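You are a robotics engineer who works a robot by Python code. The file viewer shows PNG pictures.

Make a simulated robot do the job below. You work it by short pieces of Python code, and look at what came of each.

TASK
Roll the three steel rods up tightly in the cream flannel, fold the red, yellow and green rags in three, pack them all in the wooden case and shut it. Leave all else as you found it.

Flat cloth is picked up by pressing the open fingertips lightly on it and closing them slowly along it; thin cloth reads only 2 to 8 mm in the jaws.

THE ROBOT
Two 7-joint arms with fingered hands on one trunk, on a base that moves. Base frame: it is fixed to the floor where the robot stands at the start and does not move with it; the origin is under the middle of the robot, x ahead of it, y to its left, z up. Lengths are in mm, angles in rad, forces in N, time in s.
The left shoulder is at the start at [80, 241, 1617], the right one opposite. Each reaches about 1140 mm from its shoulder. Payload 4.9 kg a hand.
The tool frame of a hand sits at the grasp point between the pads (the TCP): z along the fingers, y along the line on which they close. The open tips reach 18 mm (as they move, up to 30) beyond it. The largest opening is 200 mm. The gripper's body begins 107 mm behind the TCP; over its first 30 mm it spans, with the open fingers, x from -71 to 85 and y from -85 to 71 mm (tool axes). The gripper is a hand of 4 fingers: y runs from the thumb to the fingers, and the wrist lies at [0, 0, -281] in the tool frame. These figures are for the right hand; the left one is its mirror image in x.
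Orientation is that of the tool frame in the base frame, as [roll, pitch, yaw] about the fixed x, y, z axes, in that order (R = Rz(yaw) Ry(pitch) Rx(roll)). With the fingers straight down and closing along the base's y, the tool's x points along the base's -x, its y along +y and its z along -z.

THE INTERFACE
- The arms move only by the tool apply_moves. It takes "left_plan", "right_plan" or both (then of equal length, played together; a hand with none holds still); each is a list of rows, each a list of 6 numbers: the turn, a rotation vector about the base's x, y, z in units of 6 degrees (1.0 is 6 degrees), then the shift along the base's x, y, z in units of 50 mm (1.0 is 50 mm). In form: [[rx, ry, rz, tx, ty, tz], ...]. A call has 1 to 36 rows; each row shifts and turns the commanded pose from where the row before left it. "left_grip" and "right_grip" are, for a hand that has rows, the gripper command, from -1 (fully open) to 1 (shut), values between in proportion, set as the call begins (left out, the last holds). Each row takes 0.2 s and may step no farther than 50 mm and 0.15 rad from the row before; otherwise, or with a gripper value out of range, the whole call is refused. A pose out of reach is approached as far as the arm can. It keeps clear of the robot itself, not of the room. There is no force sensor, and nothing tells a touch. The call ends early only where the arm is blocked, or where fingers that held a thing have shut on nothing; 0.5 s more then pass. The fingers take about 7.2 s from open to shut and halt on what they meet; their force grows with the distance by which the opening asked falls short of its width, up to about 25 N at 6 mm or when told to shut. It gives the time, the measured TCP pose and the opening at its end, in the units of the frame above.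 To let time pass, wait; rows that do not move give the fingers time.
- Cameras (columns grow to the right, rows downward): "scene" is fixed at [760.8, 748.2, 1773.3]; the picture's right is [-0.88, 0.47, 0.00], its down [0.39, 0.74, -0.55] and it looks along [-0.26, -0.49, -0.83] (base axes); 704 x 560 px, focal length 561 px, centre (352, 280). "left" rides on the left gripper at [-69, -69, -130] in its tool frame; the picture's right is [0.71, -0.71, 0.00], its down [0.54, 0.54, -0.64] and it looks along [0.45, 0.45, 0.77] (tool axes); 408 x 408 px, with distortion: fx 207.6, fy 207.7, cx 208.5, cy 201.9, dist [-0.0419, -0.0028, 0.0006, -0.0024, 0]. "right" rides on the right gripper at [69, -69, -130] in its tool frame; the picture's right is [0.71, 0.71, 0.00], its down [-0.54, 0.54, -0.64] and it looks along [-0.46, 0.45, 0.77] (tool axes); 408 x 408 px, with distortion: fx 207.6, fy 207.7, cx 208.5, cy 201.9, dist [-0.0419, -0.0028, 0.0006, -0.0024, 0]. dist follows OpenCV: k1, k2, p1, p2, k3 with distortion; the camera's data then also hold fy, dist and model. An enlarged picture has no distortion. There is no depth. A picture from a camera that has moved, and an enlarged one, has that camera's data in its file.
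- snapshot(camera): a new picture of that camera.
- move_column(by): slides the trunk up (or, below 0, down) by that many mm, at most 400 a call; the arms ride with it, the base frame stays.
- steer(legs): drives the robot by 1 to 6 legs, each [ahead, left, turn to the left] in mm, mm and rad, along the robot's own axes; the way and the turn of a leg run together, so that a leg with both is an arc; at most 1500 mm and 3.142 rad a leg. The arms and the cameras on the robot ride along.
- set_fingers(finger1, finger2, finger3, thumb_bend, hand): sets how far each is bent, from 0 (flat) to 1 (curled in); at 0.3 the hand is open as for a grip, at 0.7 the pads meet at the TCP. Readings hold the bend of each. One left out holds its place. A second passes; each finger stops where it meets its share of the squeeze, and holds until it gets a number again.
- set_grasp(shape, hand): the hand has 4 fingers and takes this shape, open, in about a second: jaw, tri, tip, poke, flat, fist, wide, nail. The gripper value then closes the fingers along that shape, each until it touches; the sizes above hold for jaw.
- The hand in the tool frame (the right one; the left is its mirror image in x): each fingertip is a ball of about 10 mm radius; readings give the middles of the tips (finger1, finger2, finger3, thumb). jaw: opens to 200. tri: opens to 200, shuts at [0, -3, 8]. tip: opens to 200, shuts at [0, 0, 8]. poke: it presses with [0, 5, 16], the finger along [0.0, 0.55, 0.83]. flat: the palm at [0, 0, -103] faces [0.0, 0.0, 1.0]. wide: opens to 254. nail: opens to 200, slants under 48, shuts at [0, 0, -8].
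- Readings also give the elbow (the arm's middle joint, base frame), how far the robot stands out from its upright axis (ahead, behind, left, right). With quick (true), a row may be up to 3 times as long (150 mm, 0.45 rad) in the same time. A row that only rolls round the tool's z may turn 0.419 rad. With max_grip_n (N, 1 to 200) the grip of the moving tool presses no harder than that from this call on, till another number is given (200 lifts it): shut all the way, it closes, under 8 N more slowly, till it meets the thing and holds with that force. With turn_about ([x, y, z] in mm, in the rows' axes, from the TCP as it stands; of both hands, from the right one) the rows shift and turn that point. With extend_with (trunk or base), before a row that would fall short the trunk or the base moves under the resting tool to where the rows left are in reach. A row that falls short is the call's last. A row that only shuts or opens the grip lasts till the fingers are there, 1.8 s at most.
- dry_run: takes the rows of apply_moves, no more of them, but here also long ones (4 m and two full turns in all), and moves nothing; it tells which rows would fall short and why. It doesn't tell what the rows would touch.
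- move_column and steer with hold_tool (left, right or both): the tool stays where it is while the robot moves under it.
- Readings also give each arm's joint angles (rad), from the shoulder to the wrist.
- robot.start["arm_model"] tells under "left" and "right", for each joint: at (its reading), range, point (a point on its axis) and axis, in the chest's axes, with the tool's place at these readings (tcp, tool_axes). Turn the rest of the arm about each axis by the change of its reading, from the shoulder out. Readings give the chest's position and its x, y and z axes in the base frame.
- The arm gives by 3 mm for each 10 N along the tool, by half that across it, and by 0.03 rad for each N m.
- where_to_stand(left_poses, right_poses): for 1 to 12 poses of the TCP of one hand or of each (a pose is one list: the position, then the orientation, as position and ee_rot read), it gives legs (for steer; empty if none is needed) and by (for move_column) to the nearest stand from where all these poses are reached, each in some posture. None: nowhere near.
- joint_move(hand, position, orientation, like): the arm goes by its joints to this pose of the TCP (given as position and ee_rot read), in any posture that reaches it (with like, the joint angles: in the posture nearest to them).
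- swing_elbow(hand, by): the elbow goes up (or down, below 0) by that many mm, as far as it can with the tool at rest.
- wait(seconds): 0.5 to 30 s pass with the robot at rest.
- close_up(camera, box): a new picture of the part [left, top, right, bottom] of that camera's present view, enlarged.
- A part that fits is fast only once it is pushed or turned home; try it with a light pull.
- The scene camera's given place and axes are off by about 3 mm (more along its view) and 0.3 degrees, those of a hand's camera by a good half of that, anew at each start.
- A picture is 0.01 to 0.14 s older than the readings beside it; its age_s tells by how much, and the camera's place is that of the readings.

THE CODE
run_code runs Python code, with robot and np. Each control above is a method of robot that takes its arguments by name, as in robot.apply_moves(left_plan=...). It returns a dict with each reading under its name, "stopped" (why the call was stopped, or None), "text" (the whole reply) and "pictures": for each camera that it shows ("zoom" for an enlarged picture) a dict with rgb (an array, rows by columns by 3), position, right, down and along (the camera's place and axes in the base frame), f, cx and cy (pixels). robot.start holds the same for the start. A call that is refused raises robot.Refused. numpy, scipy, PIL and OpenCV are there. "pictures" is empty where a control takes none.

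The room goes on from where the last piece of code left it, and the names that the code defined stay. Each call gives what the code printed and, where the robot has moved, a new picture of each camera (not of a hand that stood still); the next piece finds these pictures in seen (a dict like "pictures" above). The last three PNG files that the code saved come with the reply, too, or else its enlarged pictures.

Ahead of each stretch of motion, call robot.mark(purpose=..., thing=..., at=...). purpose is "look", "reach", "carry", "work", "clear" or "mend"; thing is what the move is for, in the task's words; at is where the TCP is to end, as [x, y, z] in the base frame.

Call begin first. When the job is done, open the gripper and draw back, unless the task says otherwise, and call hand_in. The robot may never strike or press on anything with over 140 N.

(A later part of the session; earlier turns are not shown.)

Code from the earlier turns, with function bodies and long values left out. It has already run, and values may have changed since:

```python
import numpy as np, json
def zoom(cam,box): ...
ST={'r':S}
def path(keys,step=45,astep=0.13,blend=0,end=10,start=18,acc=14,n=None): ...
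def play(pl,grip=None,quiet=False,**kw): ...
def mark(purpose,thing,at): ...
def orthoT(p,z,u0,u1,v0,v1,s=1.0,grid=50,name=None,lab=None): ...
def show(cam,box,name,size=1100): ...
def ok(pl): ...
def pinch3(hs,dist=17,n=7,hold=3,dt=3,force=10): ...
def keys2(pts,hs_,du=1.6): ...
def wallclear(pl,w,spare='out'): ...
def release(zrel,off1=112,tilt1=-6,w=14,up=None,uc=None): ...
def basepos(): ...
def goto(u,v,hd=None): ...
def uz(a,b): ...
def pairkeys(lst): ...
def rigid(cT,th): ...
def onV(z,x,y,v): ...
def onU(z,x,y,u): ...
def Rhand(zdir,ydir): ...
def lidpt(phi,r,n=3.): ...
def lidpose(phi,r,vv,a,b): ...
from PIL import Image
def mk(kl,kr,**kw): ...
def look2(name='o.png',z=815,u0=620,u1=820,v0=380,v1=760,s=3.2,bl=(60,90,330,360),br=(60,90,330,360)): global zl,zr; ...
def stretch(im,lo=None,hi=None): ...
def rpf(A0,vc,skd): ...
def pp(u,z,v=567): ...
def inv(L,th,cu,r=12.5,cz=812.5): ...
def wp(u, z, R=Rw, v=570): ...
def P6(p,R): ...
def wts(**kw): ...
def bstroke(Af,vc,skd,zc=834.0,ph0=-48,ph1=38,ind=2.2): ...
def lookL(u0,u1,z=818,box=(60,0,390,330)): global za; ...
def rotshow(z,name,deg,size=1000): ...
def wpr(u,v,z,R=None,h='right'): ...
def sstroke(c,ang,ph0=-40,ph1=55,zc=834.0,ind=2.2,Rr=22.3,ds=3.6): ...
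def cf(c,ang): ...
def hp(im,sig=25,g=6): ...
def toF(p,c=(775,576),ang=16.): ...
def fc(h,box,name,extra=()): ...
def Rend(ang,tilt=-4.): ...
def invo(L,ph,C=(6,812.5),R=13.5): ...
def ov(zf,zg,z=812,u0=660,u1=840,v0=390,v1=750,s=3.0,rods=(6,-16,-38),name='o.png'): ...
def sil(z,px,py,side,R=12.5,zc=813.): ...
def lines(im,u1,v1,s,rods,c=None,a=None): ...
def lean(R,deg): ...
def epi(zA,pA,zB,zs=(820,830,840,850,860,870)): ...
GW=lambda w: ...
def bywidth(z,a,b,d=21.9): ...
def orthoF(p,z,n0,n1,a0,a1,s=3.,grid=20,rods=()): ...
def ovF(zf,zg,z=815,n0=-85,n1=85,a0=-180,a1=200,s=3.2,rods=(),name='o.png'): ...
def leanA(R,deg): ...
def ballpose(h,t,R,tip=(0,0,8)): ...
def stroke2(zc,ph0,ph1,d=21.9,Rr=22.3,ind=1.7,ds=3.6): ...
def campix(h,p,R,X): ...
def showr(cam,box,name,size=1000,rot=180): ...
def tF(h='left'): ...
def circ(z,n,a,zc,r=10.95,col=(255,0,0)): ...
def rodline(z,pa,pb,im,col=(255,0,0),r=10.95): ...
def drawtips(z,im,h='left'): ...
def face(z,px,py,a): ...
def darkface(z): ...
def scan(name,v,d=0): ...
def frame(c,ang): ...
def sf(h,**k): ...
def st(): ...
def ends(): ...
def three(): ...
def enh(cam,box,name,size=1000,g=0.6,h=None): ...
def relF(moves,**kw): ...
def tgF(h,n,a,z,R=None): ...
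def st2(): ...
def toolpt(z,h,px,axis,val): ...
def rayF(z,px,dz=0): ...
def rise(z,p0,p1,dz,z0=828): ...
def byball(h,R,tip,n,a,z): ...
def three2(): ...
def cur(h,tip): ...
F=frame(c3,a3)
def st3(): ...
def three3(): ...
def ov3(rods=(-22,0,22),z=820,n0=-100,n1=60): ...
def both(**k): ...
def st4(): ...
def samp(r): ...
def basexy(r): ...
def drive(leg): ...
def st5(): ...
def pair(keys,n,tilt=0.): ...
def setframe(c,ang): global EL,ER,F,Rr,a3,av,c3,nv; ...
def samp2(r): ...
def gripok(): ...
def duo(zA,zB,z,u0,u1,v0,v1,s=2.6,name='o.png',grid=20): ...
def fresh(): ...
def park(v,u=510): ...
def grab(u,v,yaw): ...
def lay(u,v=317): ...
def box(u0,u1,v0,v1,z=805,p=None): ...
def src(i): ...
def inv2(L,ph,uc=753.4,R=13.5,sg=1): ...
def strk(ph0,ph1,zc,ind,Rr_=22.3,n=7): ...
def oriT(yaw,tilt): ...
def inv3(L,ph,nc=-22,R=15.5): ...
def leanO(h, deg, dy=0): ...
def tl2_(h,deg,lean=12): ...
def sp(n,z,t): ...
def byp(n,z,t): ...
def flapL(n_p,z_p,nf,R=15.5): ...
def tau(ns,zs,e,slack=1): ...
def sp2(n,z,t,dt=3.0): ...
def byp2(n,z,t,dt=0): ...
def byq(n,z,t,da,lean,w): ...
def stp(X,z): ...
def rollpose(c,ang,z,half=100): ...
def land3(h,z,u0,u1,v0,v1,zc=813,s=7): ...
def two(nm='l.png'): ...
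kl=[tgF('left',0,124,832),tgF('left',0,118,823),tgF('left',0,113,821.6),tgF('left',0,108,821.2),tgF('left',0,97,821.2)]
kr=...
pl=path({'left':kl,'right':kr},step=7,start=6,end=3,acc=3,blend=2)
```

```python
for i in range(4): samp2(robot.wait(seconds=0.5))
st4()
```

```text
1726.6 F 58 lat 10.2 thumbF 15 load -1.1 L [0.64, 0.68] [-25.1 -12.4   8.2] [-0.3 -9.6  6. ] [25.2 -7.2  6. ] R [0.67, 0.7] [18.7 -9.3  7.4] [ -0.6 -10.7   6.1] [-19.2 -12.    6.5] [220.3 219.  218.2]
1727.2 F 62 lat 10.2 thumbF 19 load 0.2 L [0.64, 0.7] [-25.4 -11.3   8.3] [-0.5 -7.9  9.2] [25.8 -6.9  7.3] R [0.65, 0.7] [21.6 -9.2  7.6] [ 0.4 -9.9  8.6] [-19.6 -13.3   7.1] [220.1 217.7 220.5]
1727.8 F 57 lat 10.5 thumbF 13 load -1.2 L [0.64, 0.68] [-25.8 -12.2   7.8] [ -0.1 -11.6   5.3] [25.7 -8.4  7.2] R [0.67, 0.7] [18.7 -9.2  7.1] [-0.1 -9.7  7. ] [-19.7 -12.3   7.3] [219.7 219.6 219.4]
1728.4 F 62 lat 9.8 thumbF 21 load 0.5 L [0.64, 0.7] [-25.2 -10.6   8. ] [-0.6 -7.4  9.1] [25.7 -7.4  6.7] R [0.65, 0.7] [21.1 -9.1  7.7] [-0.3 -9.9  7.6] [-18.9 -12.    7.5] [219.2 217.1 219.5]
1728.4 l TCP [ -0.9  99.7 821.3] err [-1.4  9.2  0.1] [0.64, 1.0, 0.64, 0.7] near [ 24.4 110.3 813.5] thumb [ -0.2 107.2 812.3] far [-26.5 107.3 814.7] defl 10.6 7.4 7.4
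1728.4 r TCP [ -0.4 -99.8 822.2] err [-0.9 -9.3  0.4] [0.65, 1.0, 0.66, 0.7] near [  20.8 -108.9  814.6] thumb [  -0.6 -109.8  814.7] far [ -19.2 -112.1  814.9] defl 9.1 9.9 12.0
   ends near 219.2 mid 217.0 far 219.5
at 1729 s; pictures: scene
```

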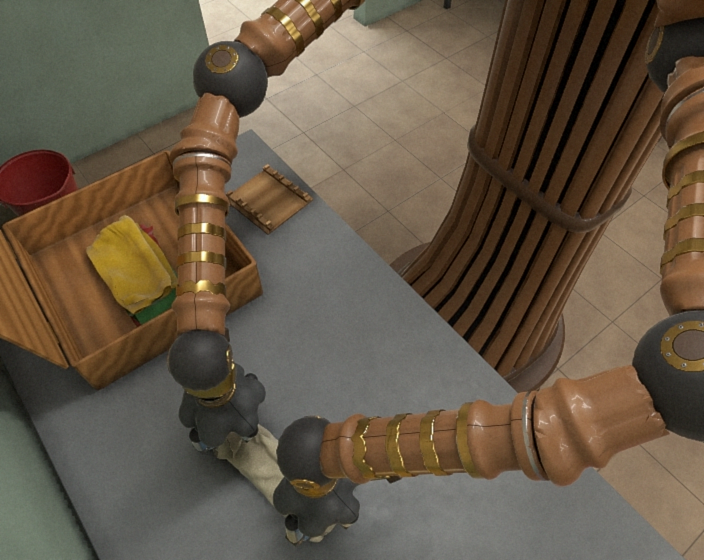

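```python
samp2(robot.set_fingers(hand='right',finger1=0.676))
samp2(robot.set_fingers(hand='left',thumb_bend=0.726))
for i in range(4): samp2(robot.wait(seconds=0.5))
st4(); two()
```

```text
1731.5 F 58 lat 10.1 thumbF 15 load -1.0 L [0.63, 0.68] [-25.5 -11.4   7.6] [  0.1 -10.5   6.2] [25.8 -8.8  7. ] R [0.67, 0.7] [18.1 -7.9  7.5] [-0.2 -8.7  6.7] [-18.2 -12.3   6.3] [217.7 217.7 220. ]
1732.9 F 61 lat 9.5 thumbF 21 load -1.2 L [0.63, 0.69] [-25.5 -11.4   7.6] [ 0.5 -6.8  6. ] [25.8 -8.8  7. ] R [0.67, 0.7] [18.5 -7.1  6.9] [-0.4 -8.4  6.4] [-18.6 -10.8   7.2] [217.9 214.7 219.6]
1733.5 F 64 lat 9.0 thumbF 26 load -0.3 L [0.63, 0.71] [-26.3 -14.6   7.6] [ 0.8 -7.7  6.3] [26.6 -7.2  7. ] R [0.67, 0.75] [16.1 -4.2  9.3] [-0.9 -4.5  5.7] [-20.3 -10.    8. ] [219.3 212.6 218. ]
1734.2 F 58 lat 9.6 thumbF 18 load -0.7 L [0.63, 0.71] [-26.3 -14.6   7.6] [-0.2 -6.   5.6] [26.6 -7.2  7. ] R [0.67, 0.71] [18. -5.  8.] [ 0.9 -7.7  6.3] [-20.5 -11.6   7.6] [218.2 212.4 217.9]
1734.8 F 58 lat 9.9 thumbF 16 load -0.7 L [0.63, 0.71] [-26.3 -14.6   7.6] [-0.2 -6.   5.6] [26.6 -7.2  7. ] R [0.67, 0.7] [16.7 -5.3  8.8] [ 0.4 -6.6  4.8] [-19.4 -12.6   7.3] [218.4 211.1 218.7]
1735.3 F 58 lat 10.1 thumbF 16 load -0.7 L [0.63, 0.71] [-26.3 -14.6   7.6] [-0.2 -6.   5.6] [26.6 -7.2  7. ] R [0.67, 0.71] [18.  -6.3  6.9] [-0.5 -6.6  6.5] [-20.2 -12.3   7.4] [219.5 211.3 218.6]
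1735.3 l TCP [ -0.4  99.  819.9] err [-0.9  8.5 -1.3] [0.63, 1.0, 0.64, 0.71] near [ 26.  113.7 812.6] thumb [ -0.2 105.1 814.4] far [-26.9 106.4 813. ] defl 14.6 6.0 7.2
1735.3 r TCP [ -0.8 -99.5 822.4] err [-1.3 -9.   0.6] [0.67, 1.0, 0.66, 0.71] near [  17.3 -105.7  815.5] thumb [  -1.2 -106.1  816. ] far [ -20.9 -112.1  815.2] defl 6.3 6.6 12.3
   ends near 219.6 mid 211.2 far 218.6
at 1736 s; pictures: scene, l.png
```

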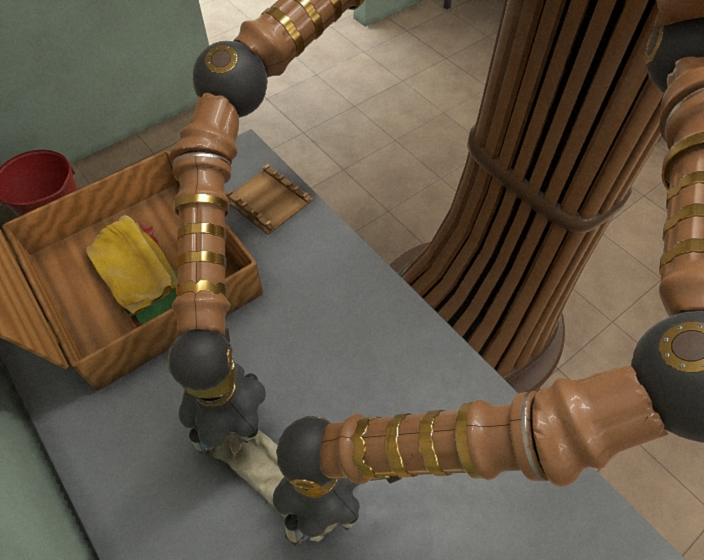

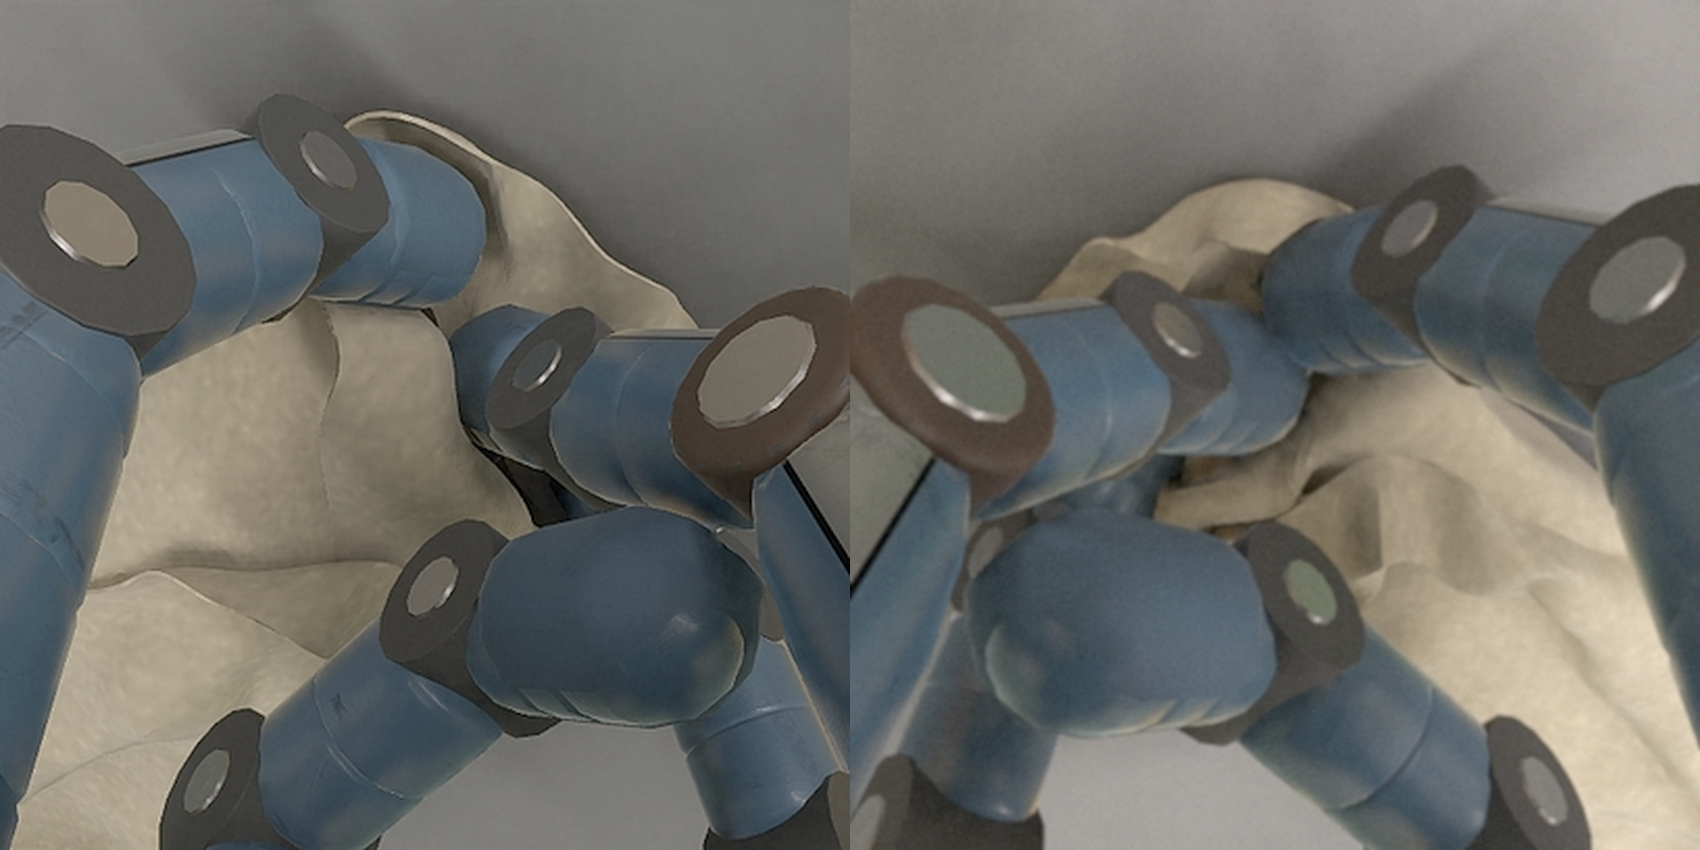

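```python
show('scene',[205,395,315,505],'s.png',950)
zl=zoom('left',[110,140,240,270]); zr=zoom('right',[168,140,298,270])
Image.fromarray(np.hstack([np.array(Image.fromarray(z['rgb']).resize((900,900),Image.LANCZOS)) for z in (zl,zr)])).point(lambda x:int(255*(x/255)**0.6)).save('l.png')
zl=zoom('left',[100,110,270,280]); zr=zoom('right',[138,110,308,280])
Image.fromarray(np.hstack([land3('left',zl,730,870,340,450),land3('right',zr,770,910,195,305)])).save('o.png')
```

```text
at 1736 s; pictures: s.png, l.png, o.png
```

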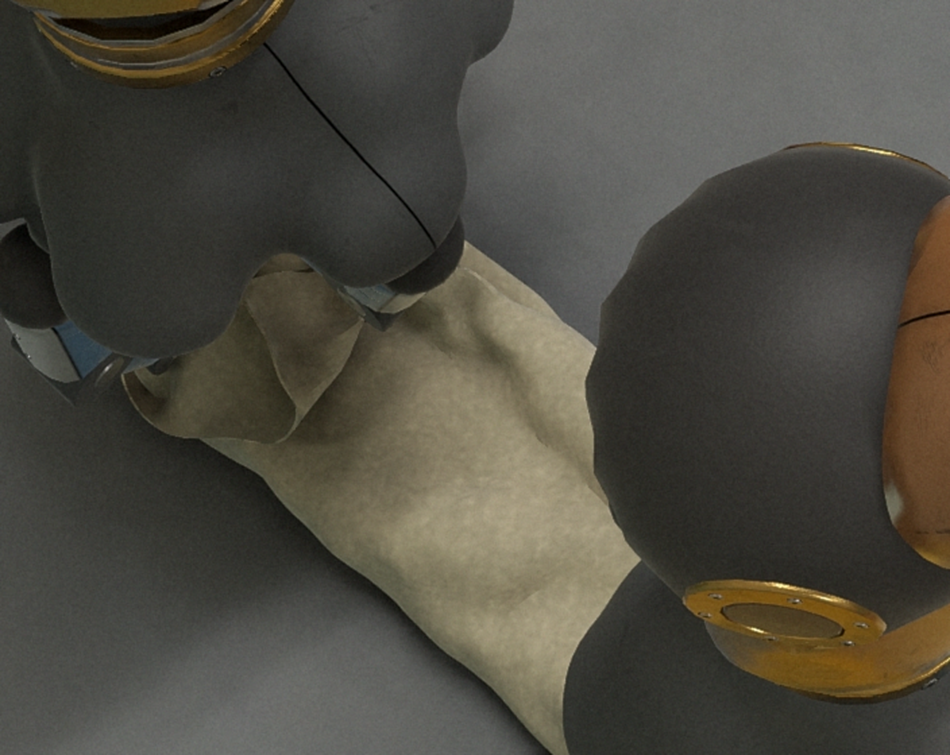

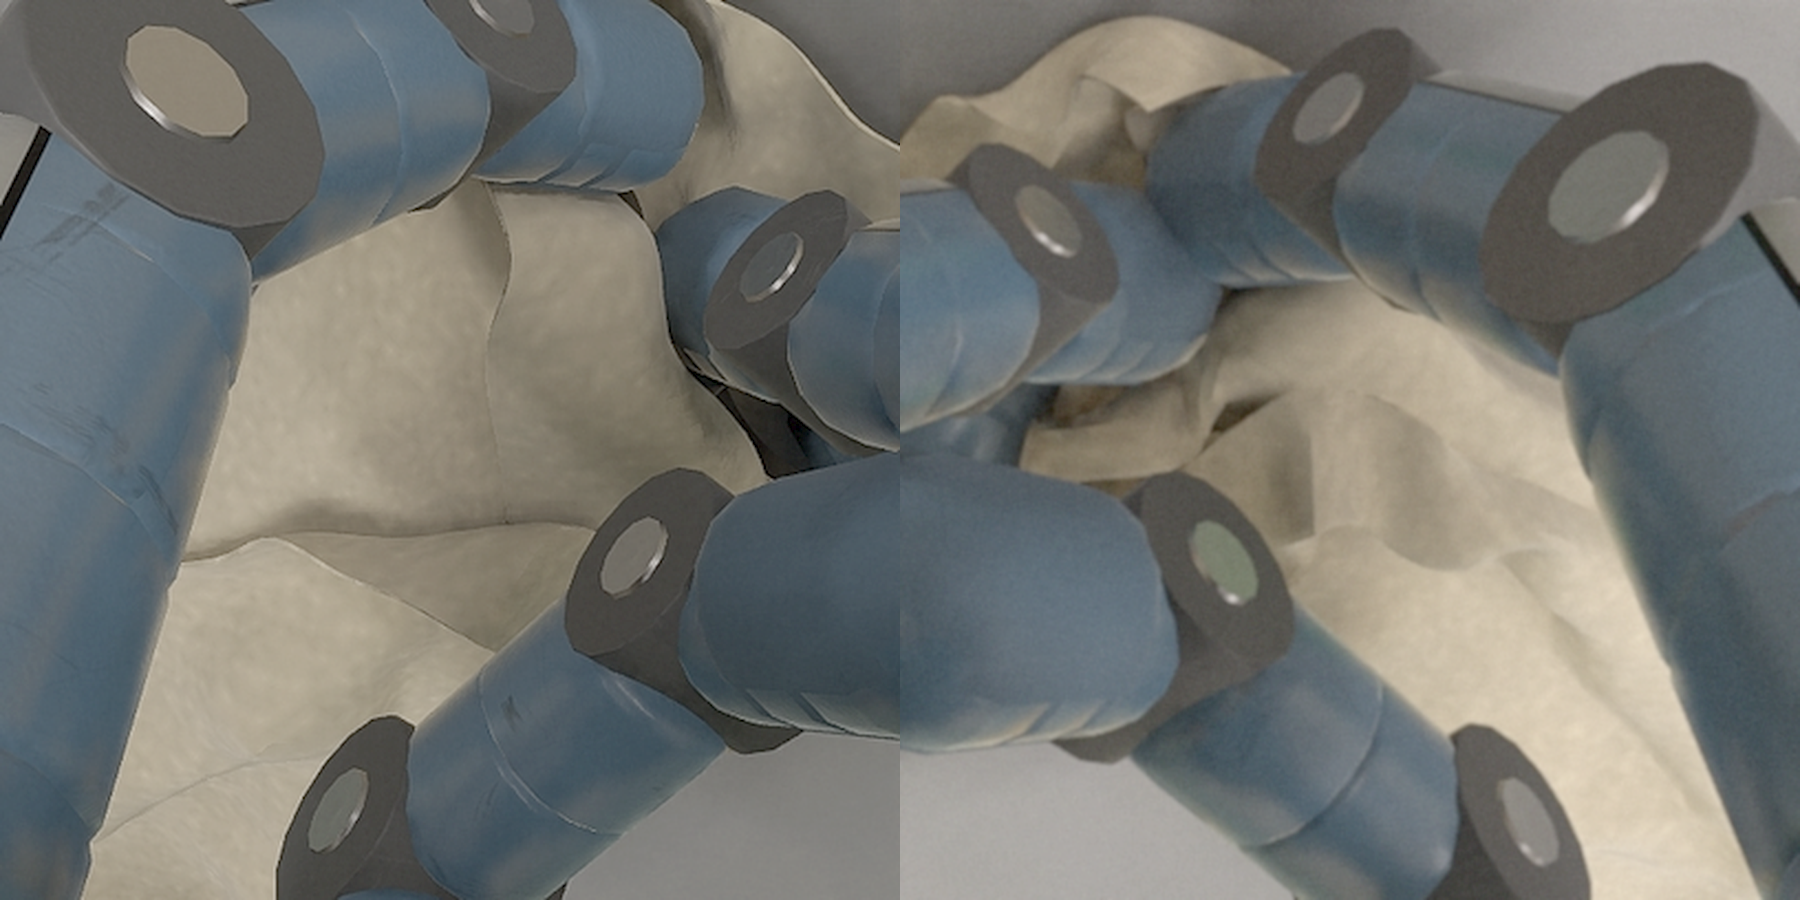

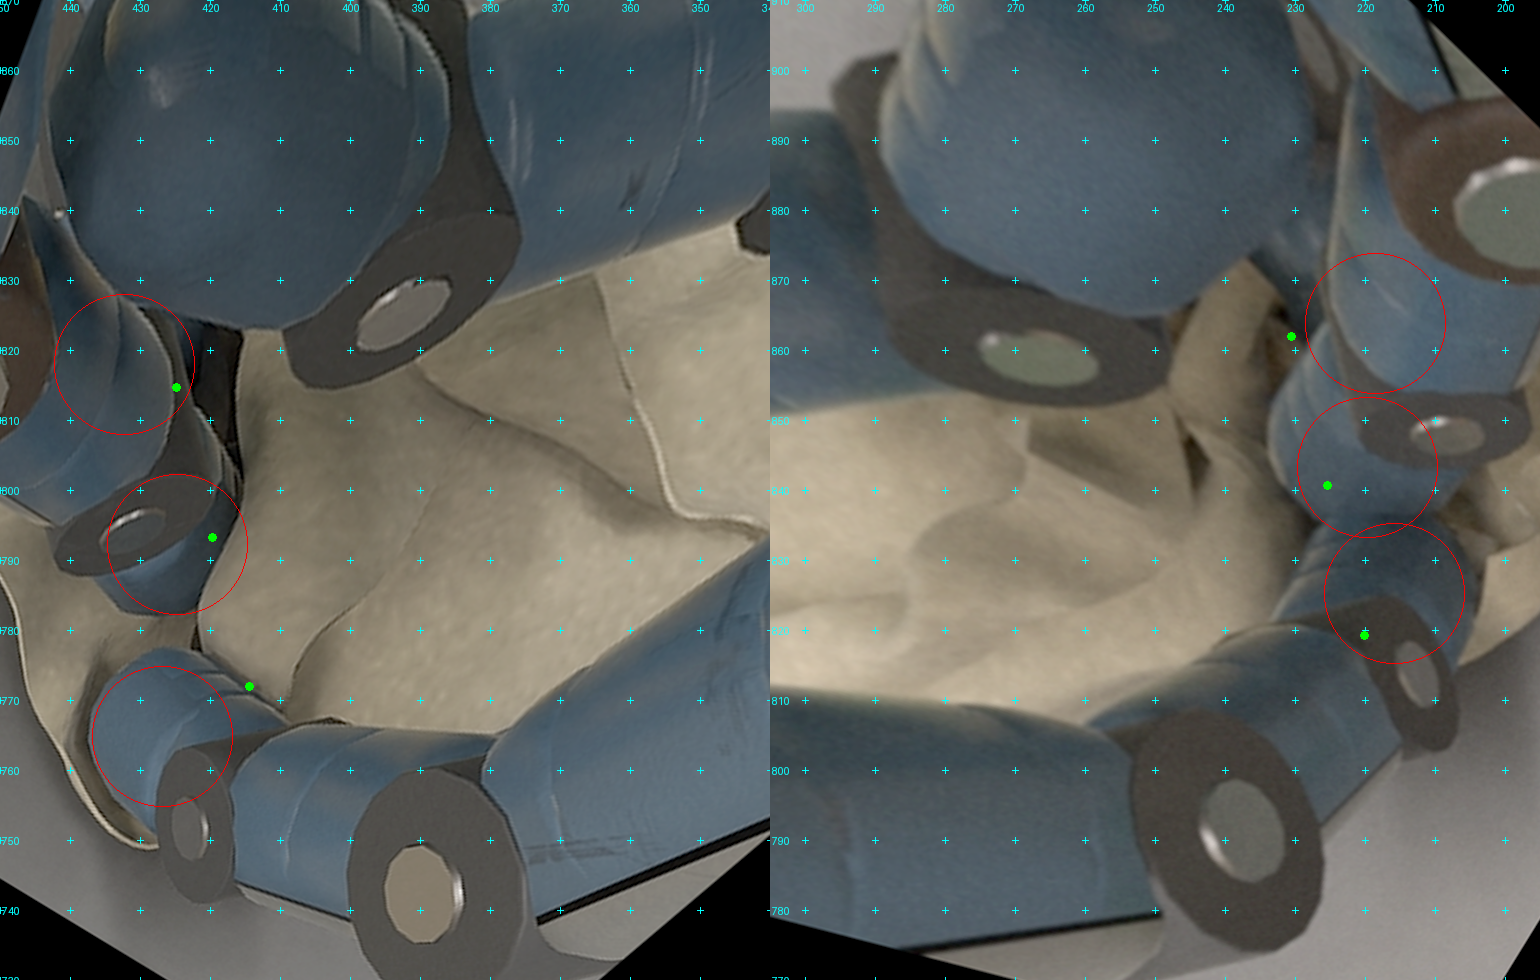

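```python
mark('work','flannel roll with the three steel rods',F(0,100,821))
samp2(robot.set_fingers(hand='left',finger1=0.69,finger3=0.69))
samp2(robot.wait(seconds=0.5)); samp2(robot.wait(seconds=0.5))
st4()
show('scene',[205,395,315,505],'s.png',950)
zl=zoom('left',[110,140,240,270]); zr=zoom('right',[168,140,298,270])
Image.fromarray(np.hstack([np.array(Image.fromarray(z['rgb']).resize((900,900),Image.LANCZOS)) for z in (zl,zr)])).point(lambda x:int(255*(x/255)**0.6)).save('l.png')
```

```text
1737.2 F 56 lat 10.2 thumbF 13 load 2.5 L [0.64, 0.74] [-20.8 -17.2  11.2] [-0.2 -6.   5.6] [23.4 -5.9  8.4] R [0.67, 0.71] [17.1 -4.5  9.3] [-0.7 -4.8  4.1] [-20.3 -13.4   8.1] [219.5 208.6 217.5]
1737.8 F 55 lat 10.1 thumbF 12 load 1.2 L [0.66, 0.74] [-17.1 -16.4   9.8] [ 0.3 -4.7  6.6] [23.4 -5.9  8.4] R [0.67, 0.71] [18.4 -4.9  8.2] [ 0.7 -5.1  4.8] [-20.3 -13.4   8.1] [218.7 207.3 217.2]
1738.5 F 54 lat 10.7 thumbF 9 load 1.8 L [0.66, 0.74] [-16.  -17.3   9.9] [ 0.3 -4.7  6.6] [23.4 -5.9  8.4] R [0.67, 0.71] [15.4 -5.1  8.1] [ 0.9 -6.1  4.6] [-20.4 -14.5   7.5] [219.5 208.1 218. ]
1738.5 l TCP [ -0.2  98.  822.1] err [-0.7  7.5  0.9] [0.66, 1.0, 0.64, 0.74] near [ 15.9 115.4 812.6] thumb [ -0.4 102.8 815.6] far [-23.5 104.1 813.7] defl 17.3 4.7 5.9
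1738.5 r TCP [ -0.6 -99.1 822.7] err [-1.1 -8.6  0.9] [0.67, 1.0, 0.66, 0.71] near [  14.8 -104.1  814.6] thumb [   0.3 -105.2  818.2] far [ -20.9 -113.9  815.4] defl 5.1 6.1 14.5
   ends near 219.5 mid 208.0 far 218.0
at 1738 s; pictures: scene, left, s.png, l.png
```

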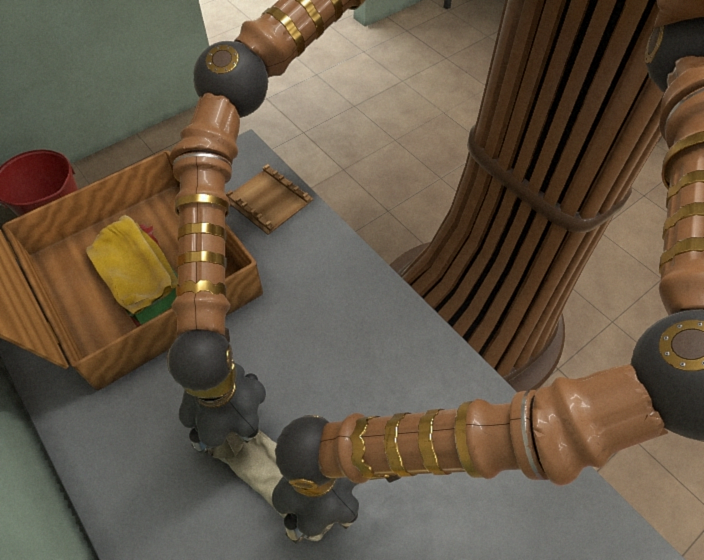

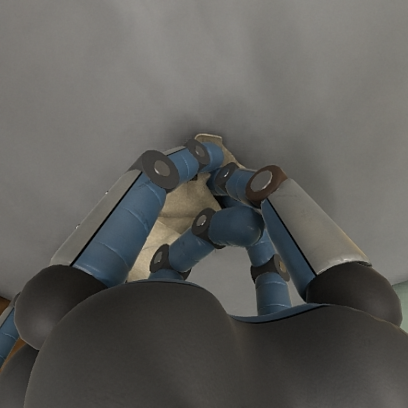

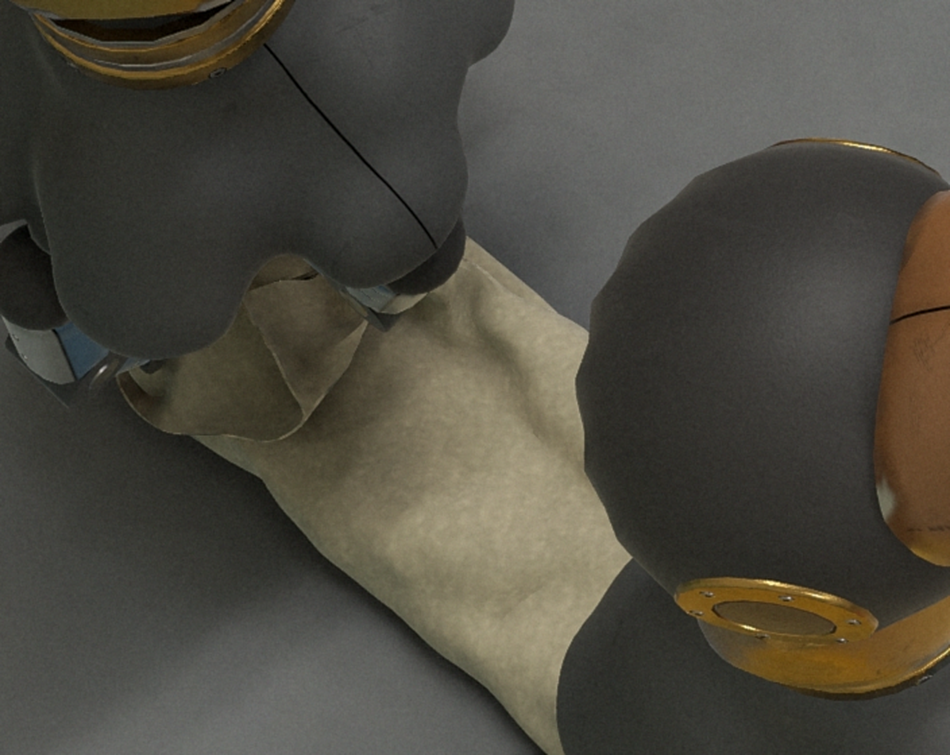

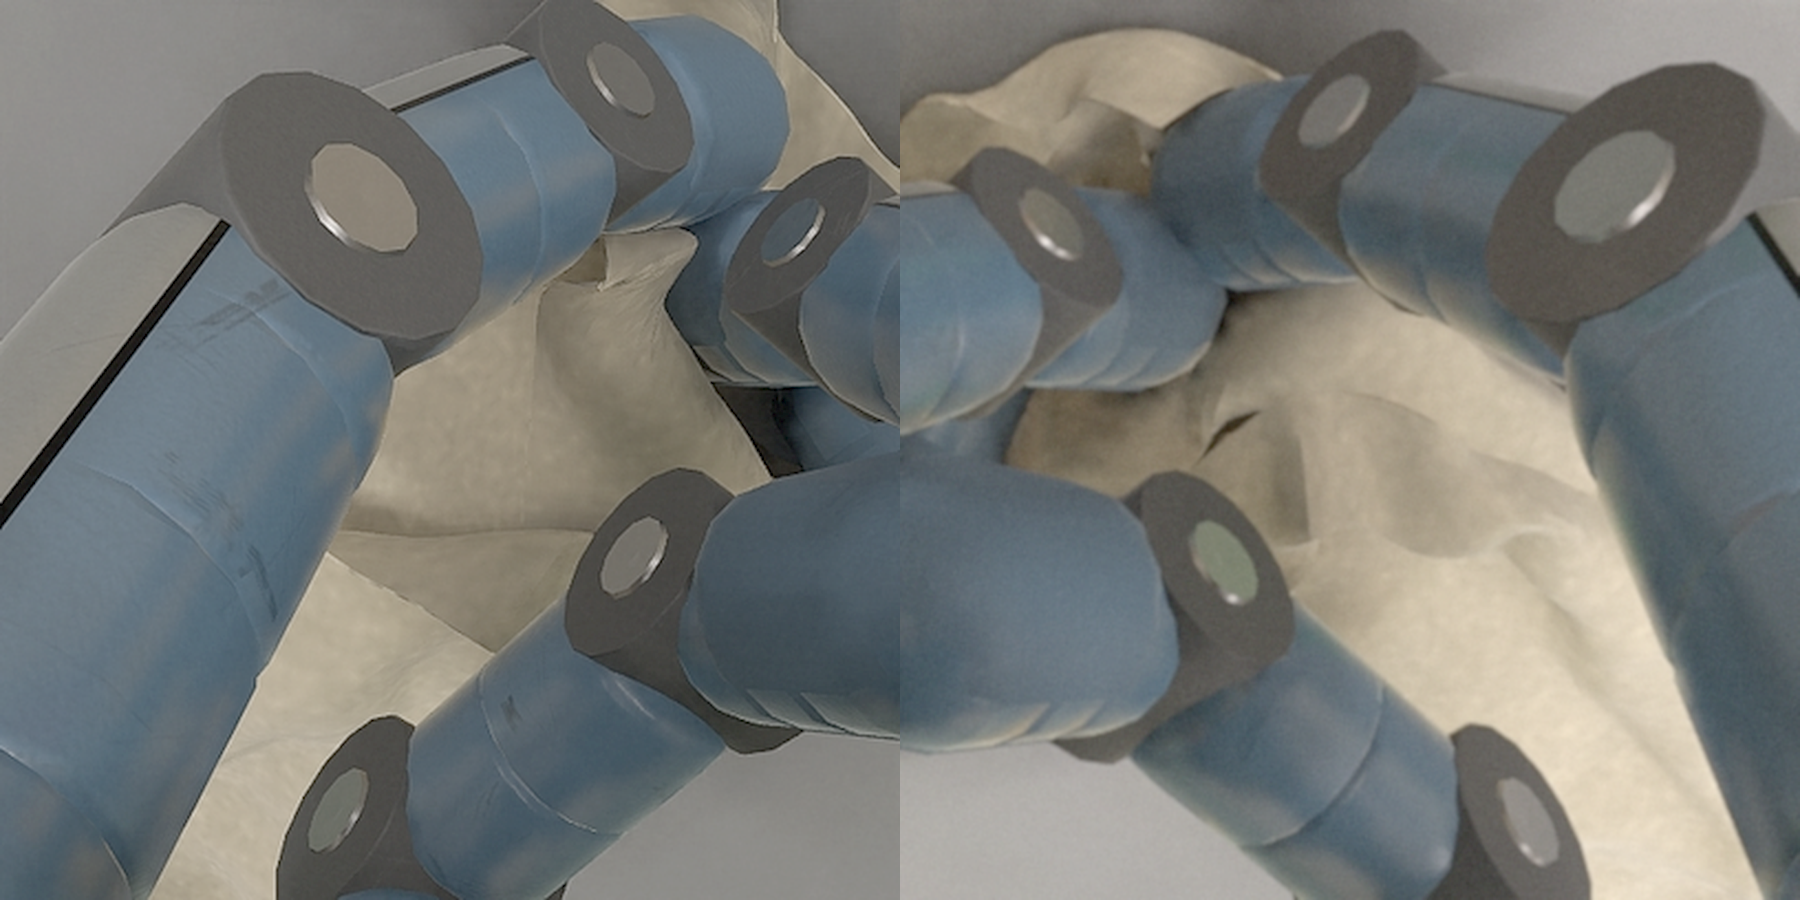

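```python
samp2(robot.set_fingers(hand='right',finger1=0.705,finger3=0.705,thumb_bend=0.60))
samp2(robot.set_fingers(hand='left',finger1=0.705,finger3=0.705,thumb_bend=0.60))
play(relF({'left':[(0,3,0)],'right':[(0,-3,0)]},n=2),quiet=True); samp2(ST['r'])
samp2(robot.wait(seconds=0.5)); samp2(robot.wait(seconds=0.5))
st4()
show('scene',[205,395,315,505],'s.png',950)
zl=zoom('left',[130,130,260,260]); zr=zoom('right',[148,130,278,260])
Image.fromarray(np.hstack([np.array(Image.fromarray(z['rgb']).resize((900,900),Image.LANCZOS)) for z in (zl,zr)])).point(lambda x:int(255*(x/255)**0.6)).save('l.png')
```

```text
1739.8 F 47 lat 11.3 thumbF -1 load 2.1 L [0.66, 0.75] [-15.3 -17.2  10.7] [ 0.3 -4.7  6.6] [23.1 -3.8  8.3] R [0.69, 0.61] [11.5 -7.1 10. ] [ -0.7 -35.2   9.5] [-14.2 -17.    8.5] [219.5 235.1 216.4]
1741.2 F 30 lat 7.9 thumbF -3 load 0.7 L [0.66, 0.63] [-15.5 -21.7   8.9] [ -0.4 -29.8  10.6] [16.8  6.9  8.2] R [0.7, 0.6] [ 8.6 -9.5  8.3] [  0.  -31.8   7.1] [-11.1  -7.2   8.3] [221.3 251.7 190.4]
1742.2 F 20 lat 5.3 thumbF -3 load 1.8 L [0.68, 0.59] [-11.8 -21.8   8.3] [ -0.2 -47.5  12.2] [14.9 11.5 10. ] R [0.7, 0.6] [10.9 -6.1  8.2] [ -0.1 -30.8   5.7] [-11.4  -5.    8.3] [221.  271.4 186.6]
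1742.8 F 26 lat 3.1 thumbF 13 load 3.2 L [0.68, 0.62] [-11.8 -20.1   8.3] [  0.5 -42.8  15.3] [13.2 16.1  9.6] R [0.7, 0.6] [ 8.3 -4.2  8.3] [  0.5 -34.7   7.4] [-11.3  -4.3   8.9] [219.3 272.7 183.3]
1743.4 F 25 lat 3.0 thumbF 12 load 1.6 L [0.69, 0.58] [-10.3 -21.    6.9] [  0.  -48.3  12.4] [13.5 18.2  9. ] R [0.69, 0.6] [11.6 -3.3  8.6] [  0.5 -34.7   7.4] [-9.8 -5.7  8.2] [218.9 277.7 182.2]
1743.4 l TCP [ -0.8  96.3 823. ] err [-1.3  2.8  1.8] [0.69, 1.0, 0.67, 0.58] near [  9.5 117.4 816.4] thumb [ -0.8 144.8 811.2] far [-14.3  78.2 813.7] defl 21.0 48.3 -18.2
1743.4 r TCP [  0.3 -98.1 821.6] err [-0.2 -4.6 -0.2] [0.69, 1.0, 0.7, 0.6] near [  11.9 -101.4  813. ] thumb [   0.9 -132.9  814.4] far [  -9.5 -103.9  813.5] defl 3.3 34.7 5.7
   ends near 218.8 mid 277.7 far 182.2
at 1744 s; pictures: scene, right, left, s.png, l.png
```

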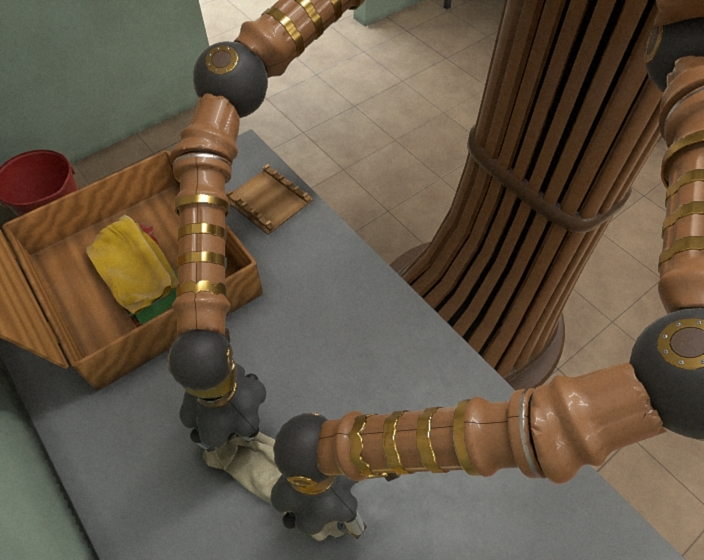

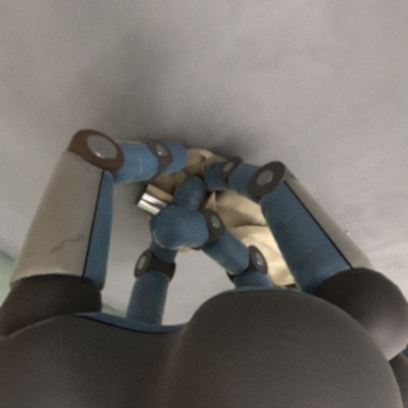

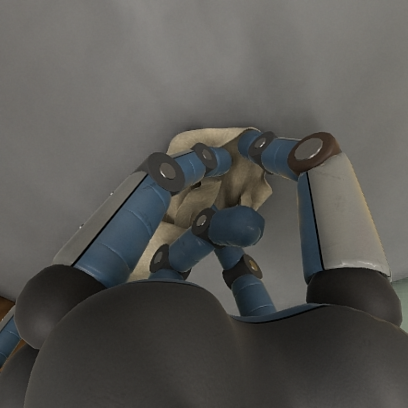

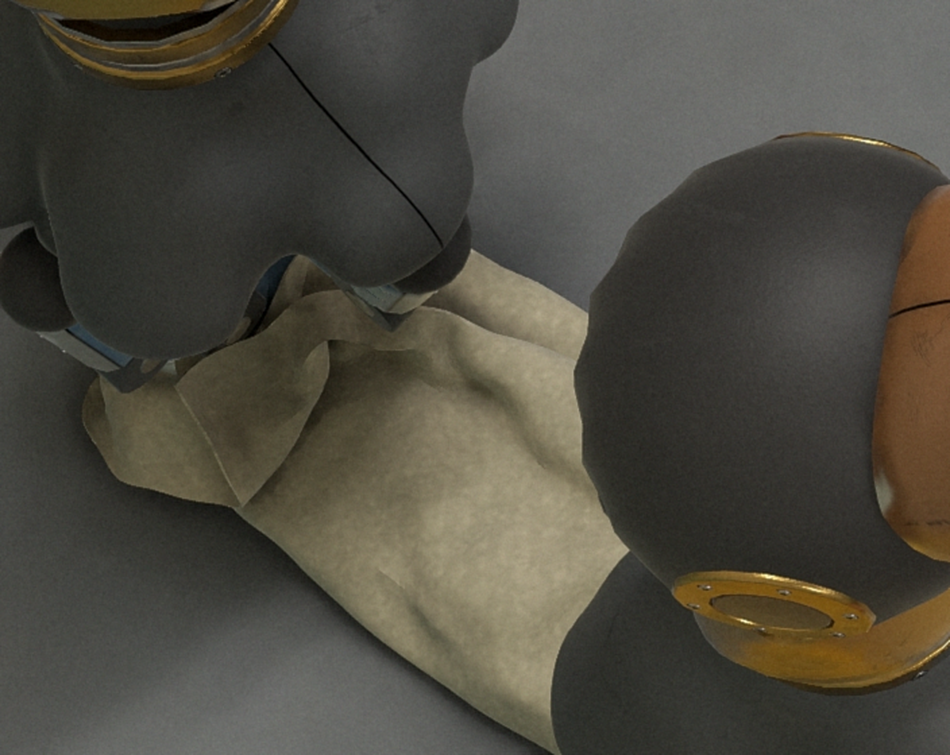

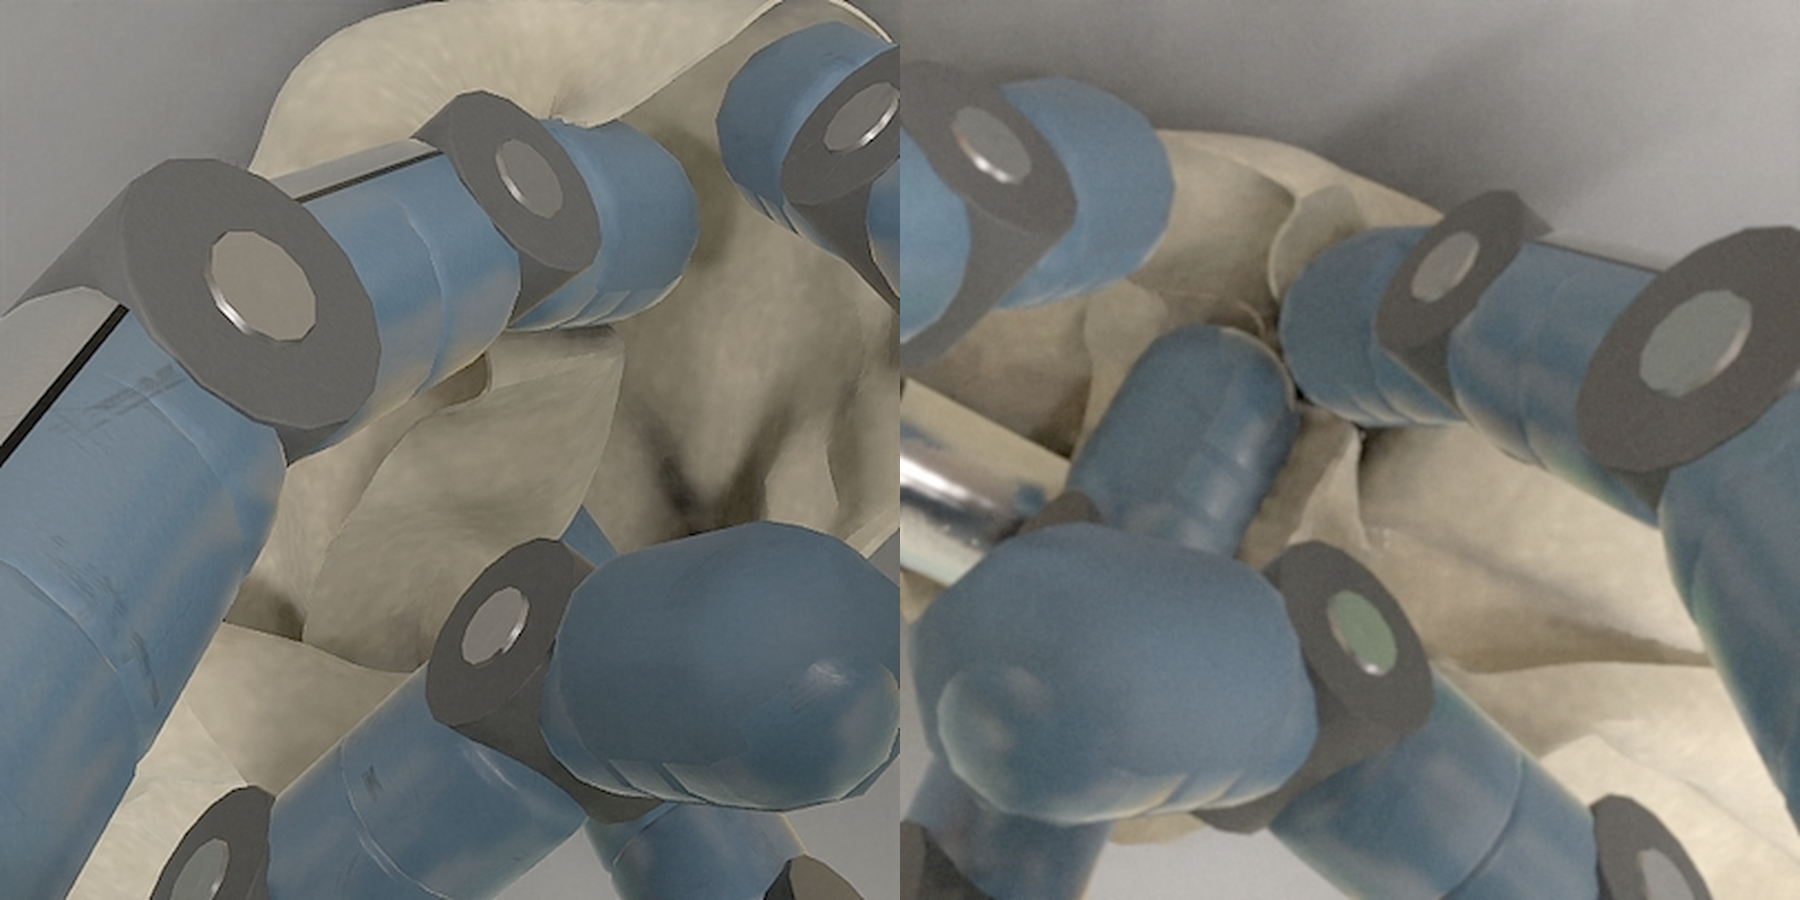

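```python
mark('mend','flannel roll with the three steel rods',F(0,150,860))
ST['r']=robot.set_fingers(hand='left',finger1=0.672,finger3=0.66); st4()
pl=path({'left':[tgF('left',0,128,824),tgF('left',2,140,835),tgF('left',8,165,868)],'right':[tgF('right',1,-112,824),tgF('right',4,-120,838),tgF('right',15,-175,875)]},blend=4,step=20,start=8,end=8,acc=5)
if ok(pl): play(pl,quiet=True); st4()
zs=zoom('scene',[185,385,345,560])
im=orthoT(zs,815,730,930,130,480,s=4.6,grid=10); im.save('o.png')
zl=zoom('left',[100,120,270,290]); zr=zoom('right',[128,120,298,290])
Image.fromarray(np.hstack([np.array(Image.fromarray(z['rgb']).resize((900,900),Image.LANCZOS)) for z in (zl,zr)])).point(lambda x:int(255*(x/255)**0.7)).save('l.png')
```

```text
1745.9 l TCP [ -0.3  96.  822.3] err [-0.8  2.5  1.1] [0.68, 1.0, 0.65, 0.6] near [ 16.1 118.3 817.7] thumb [ -0.1 132.4 813. ] far [-21.2  93.8 812.4] defl 22.1 36.3 -2.2
1745.9 r TCP [  0.2 -97.1 821.3] err [-0.3 -3.6 -0.5] [0.69, 1.0, 0.7, 0.6] near [ 12.  -97.4 813. ] thumb [   0.8 -131.8  814.1] far [  -9.4 -101.5  813.2] defl 0.3 34.7 4.3
   ends near 215.8 mid 264.2 far 195.7
1748.4 l TCP [  7.6 165.1 868.2] err [-0.4  0.1  0.2] [0.67, 1.0, 0.66, 0.6] near [ 24.8 164.4 860.2] thumb [  7.1 199.  861. ] far [-13.1 165.2 860.2] defl -0.7 33.9 0.1
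1748.4 r TCP [  15.3 -175.4  874.8] err [ 0.3 -0.4 -0.2] [0.7, 1.0, 0.7, 0.6] near [  25.3 -175.2  866.8] thumb [  15.8 -210.1  867.4] far [   5.2 -174.5  866.9] defl -0.2 34.7 -0.9
   ends near 339.7 mid 409.2 far 340.3
at 1748 s; pictures: scene, right, left, o.png, l.png
```

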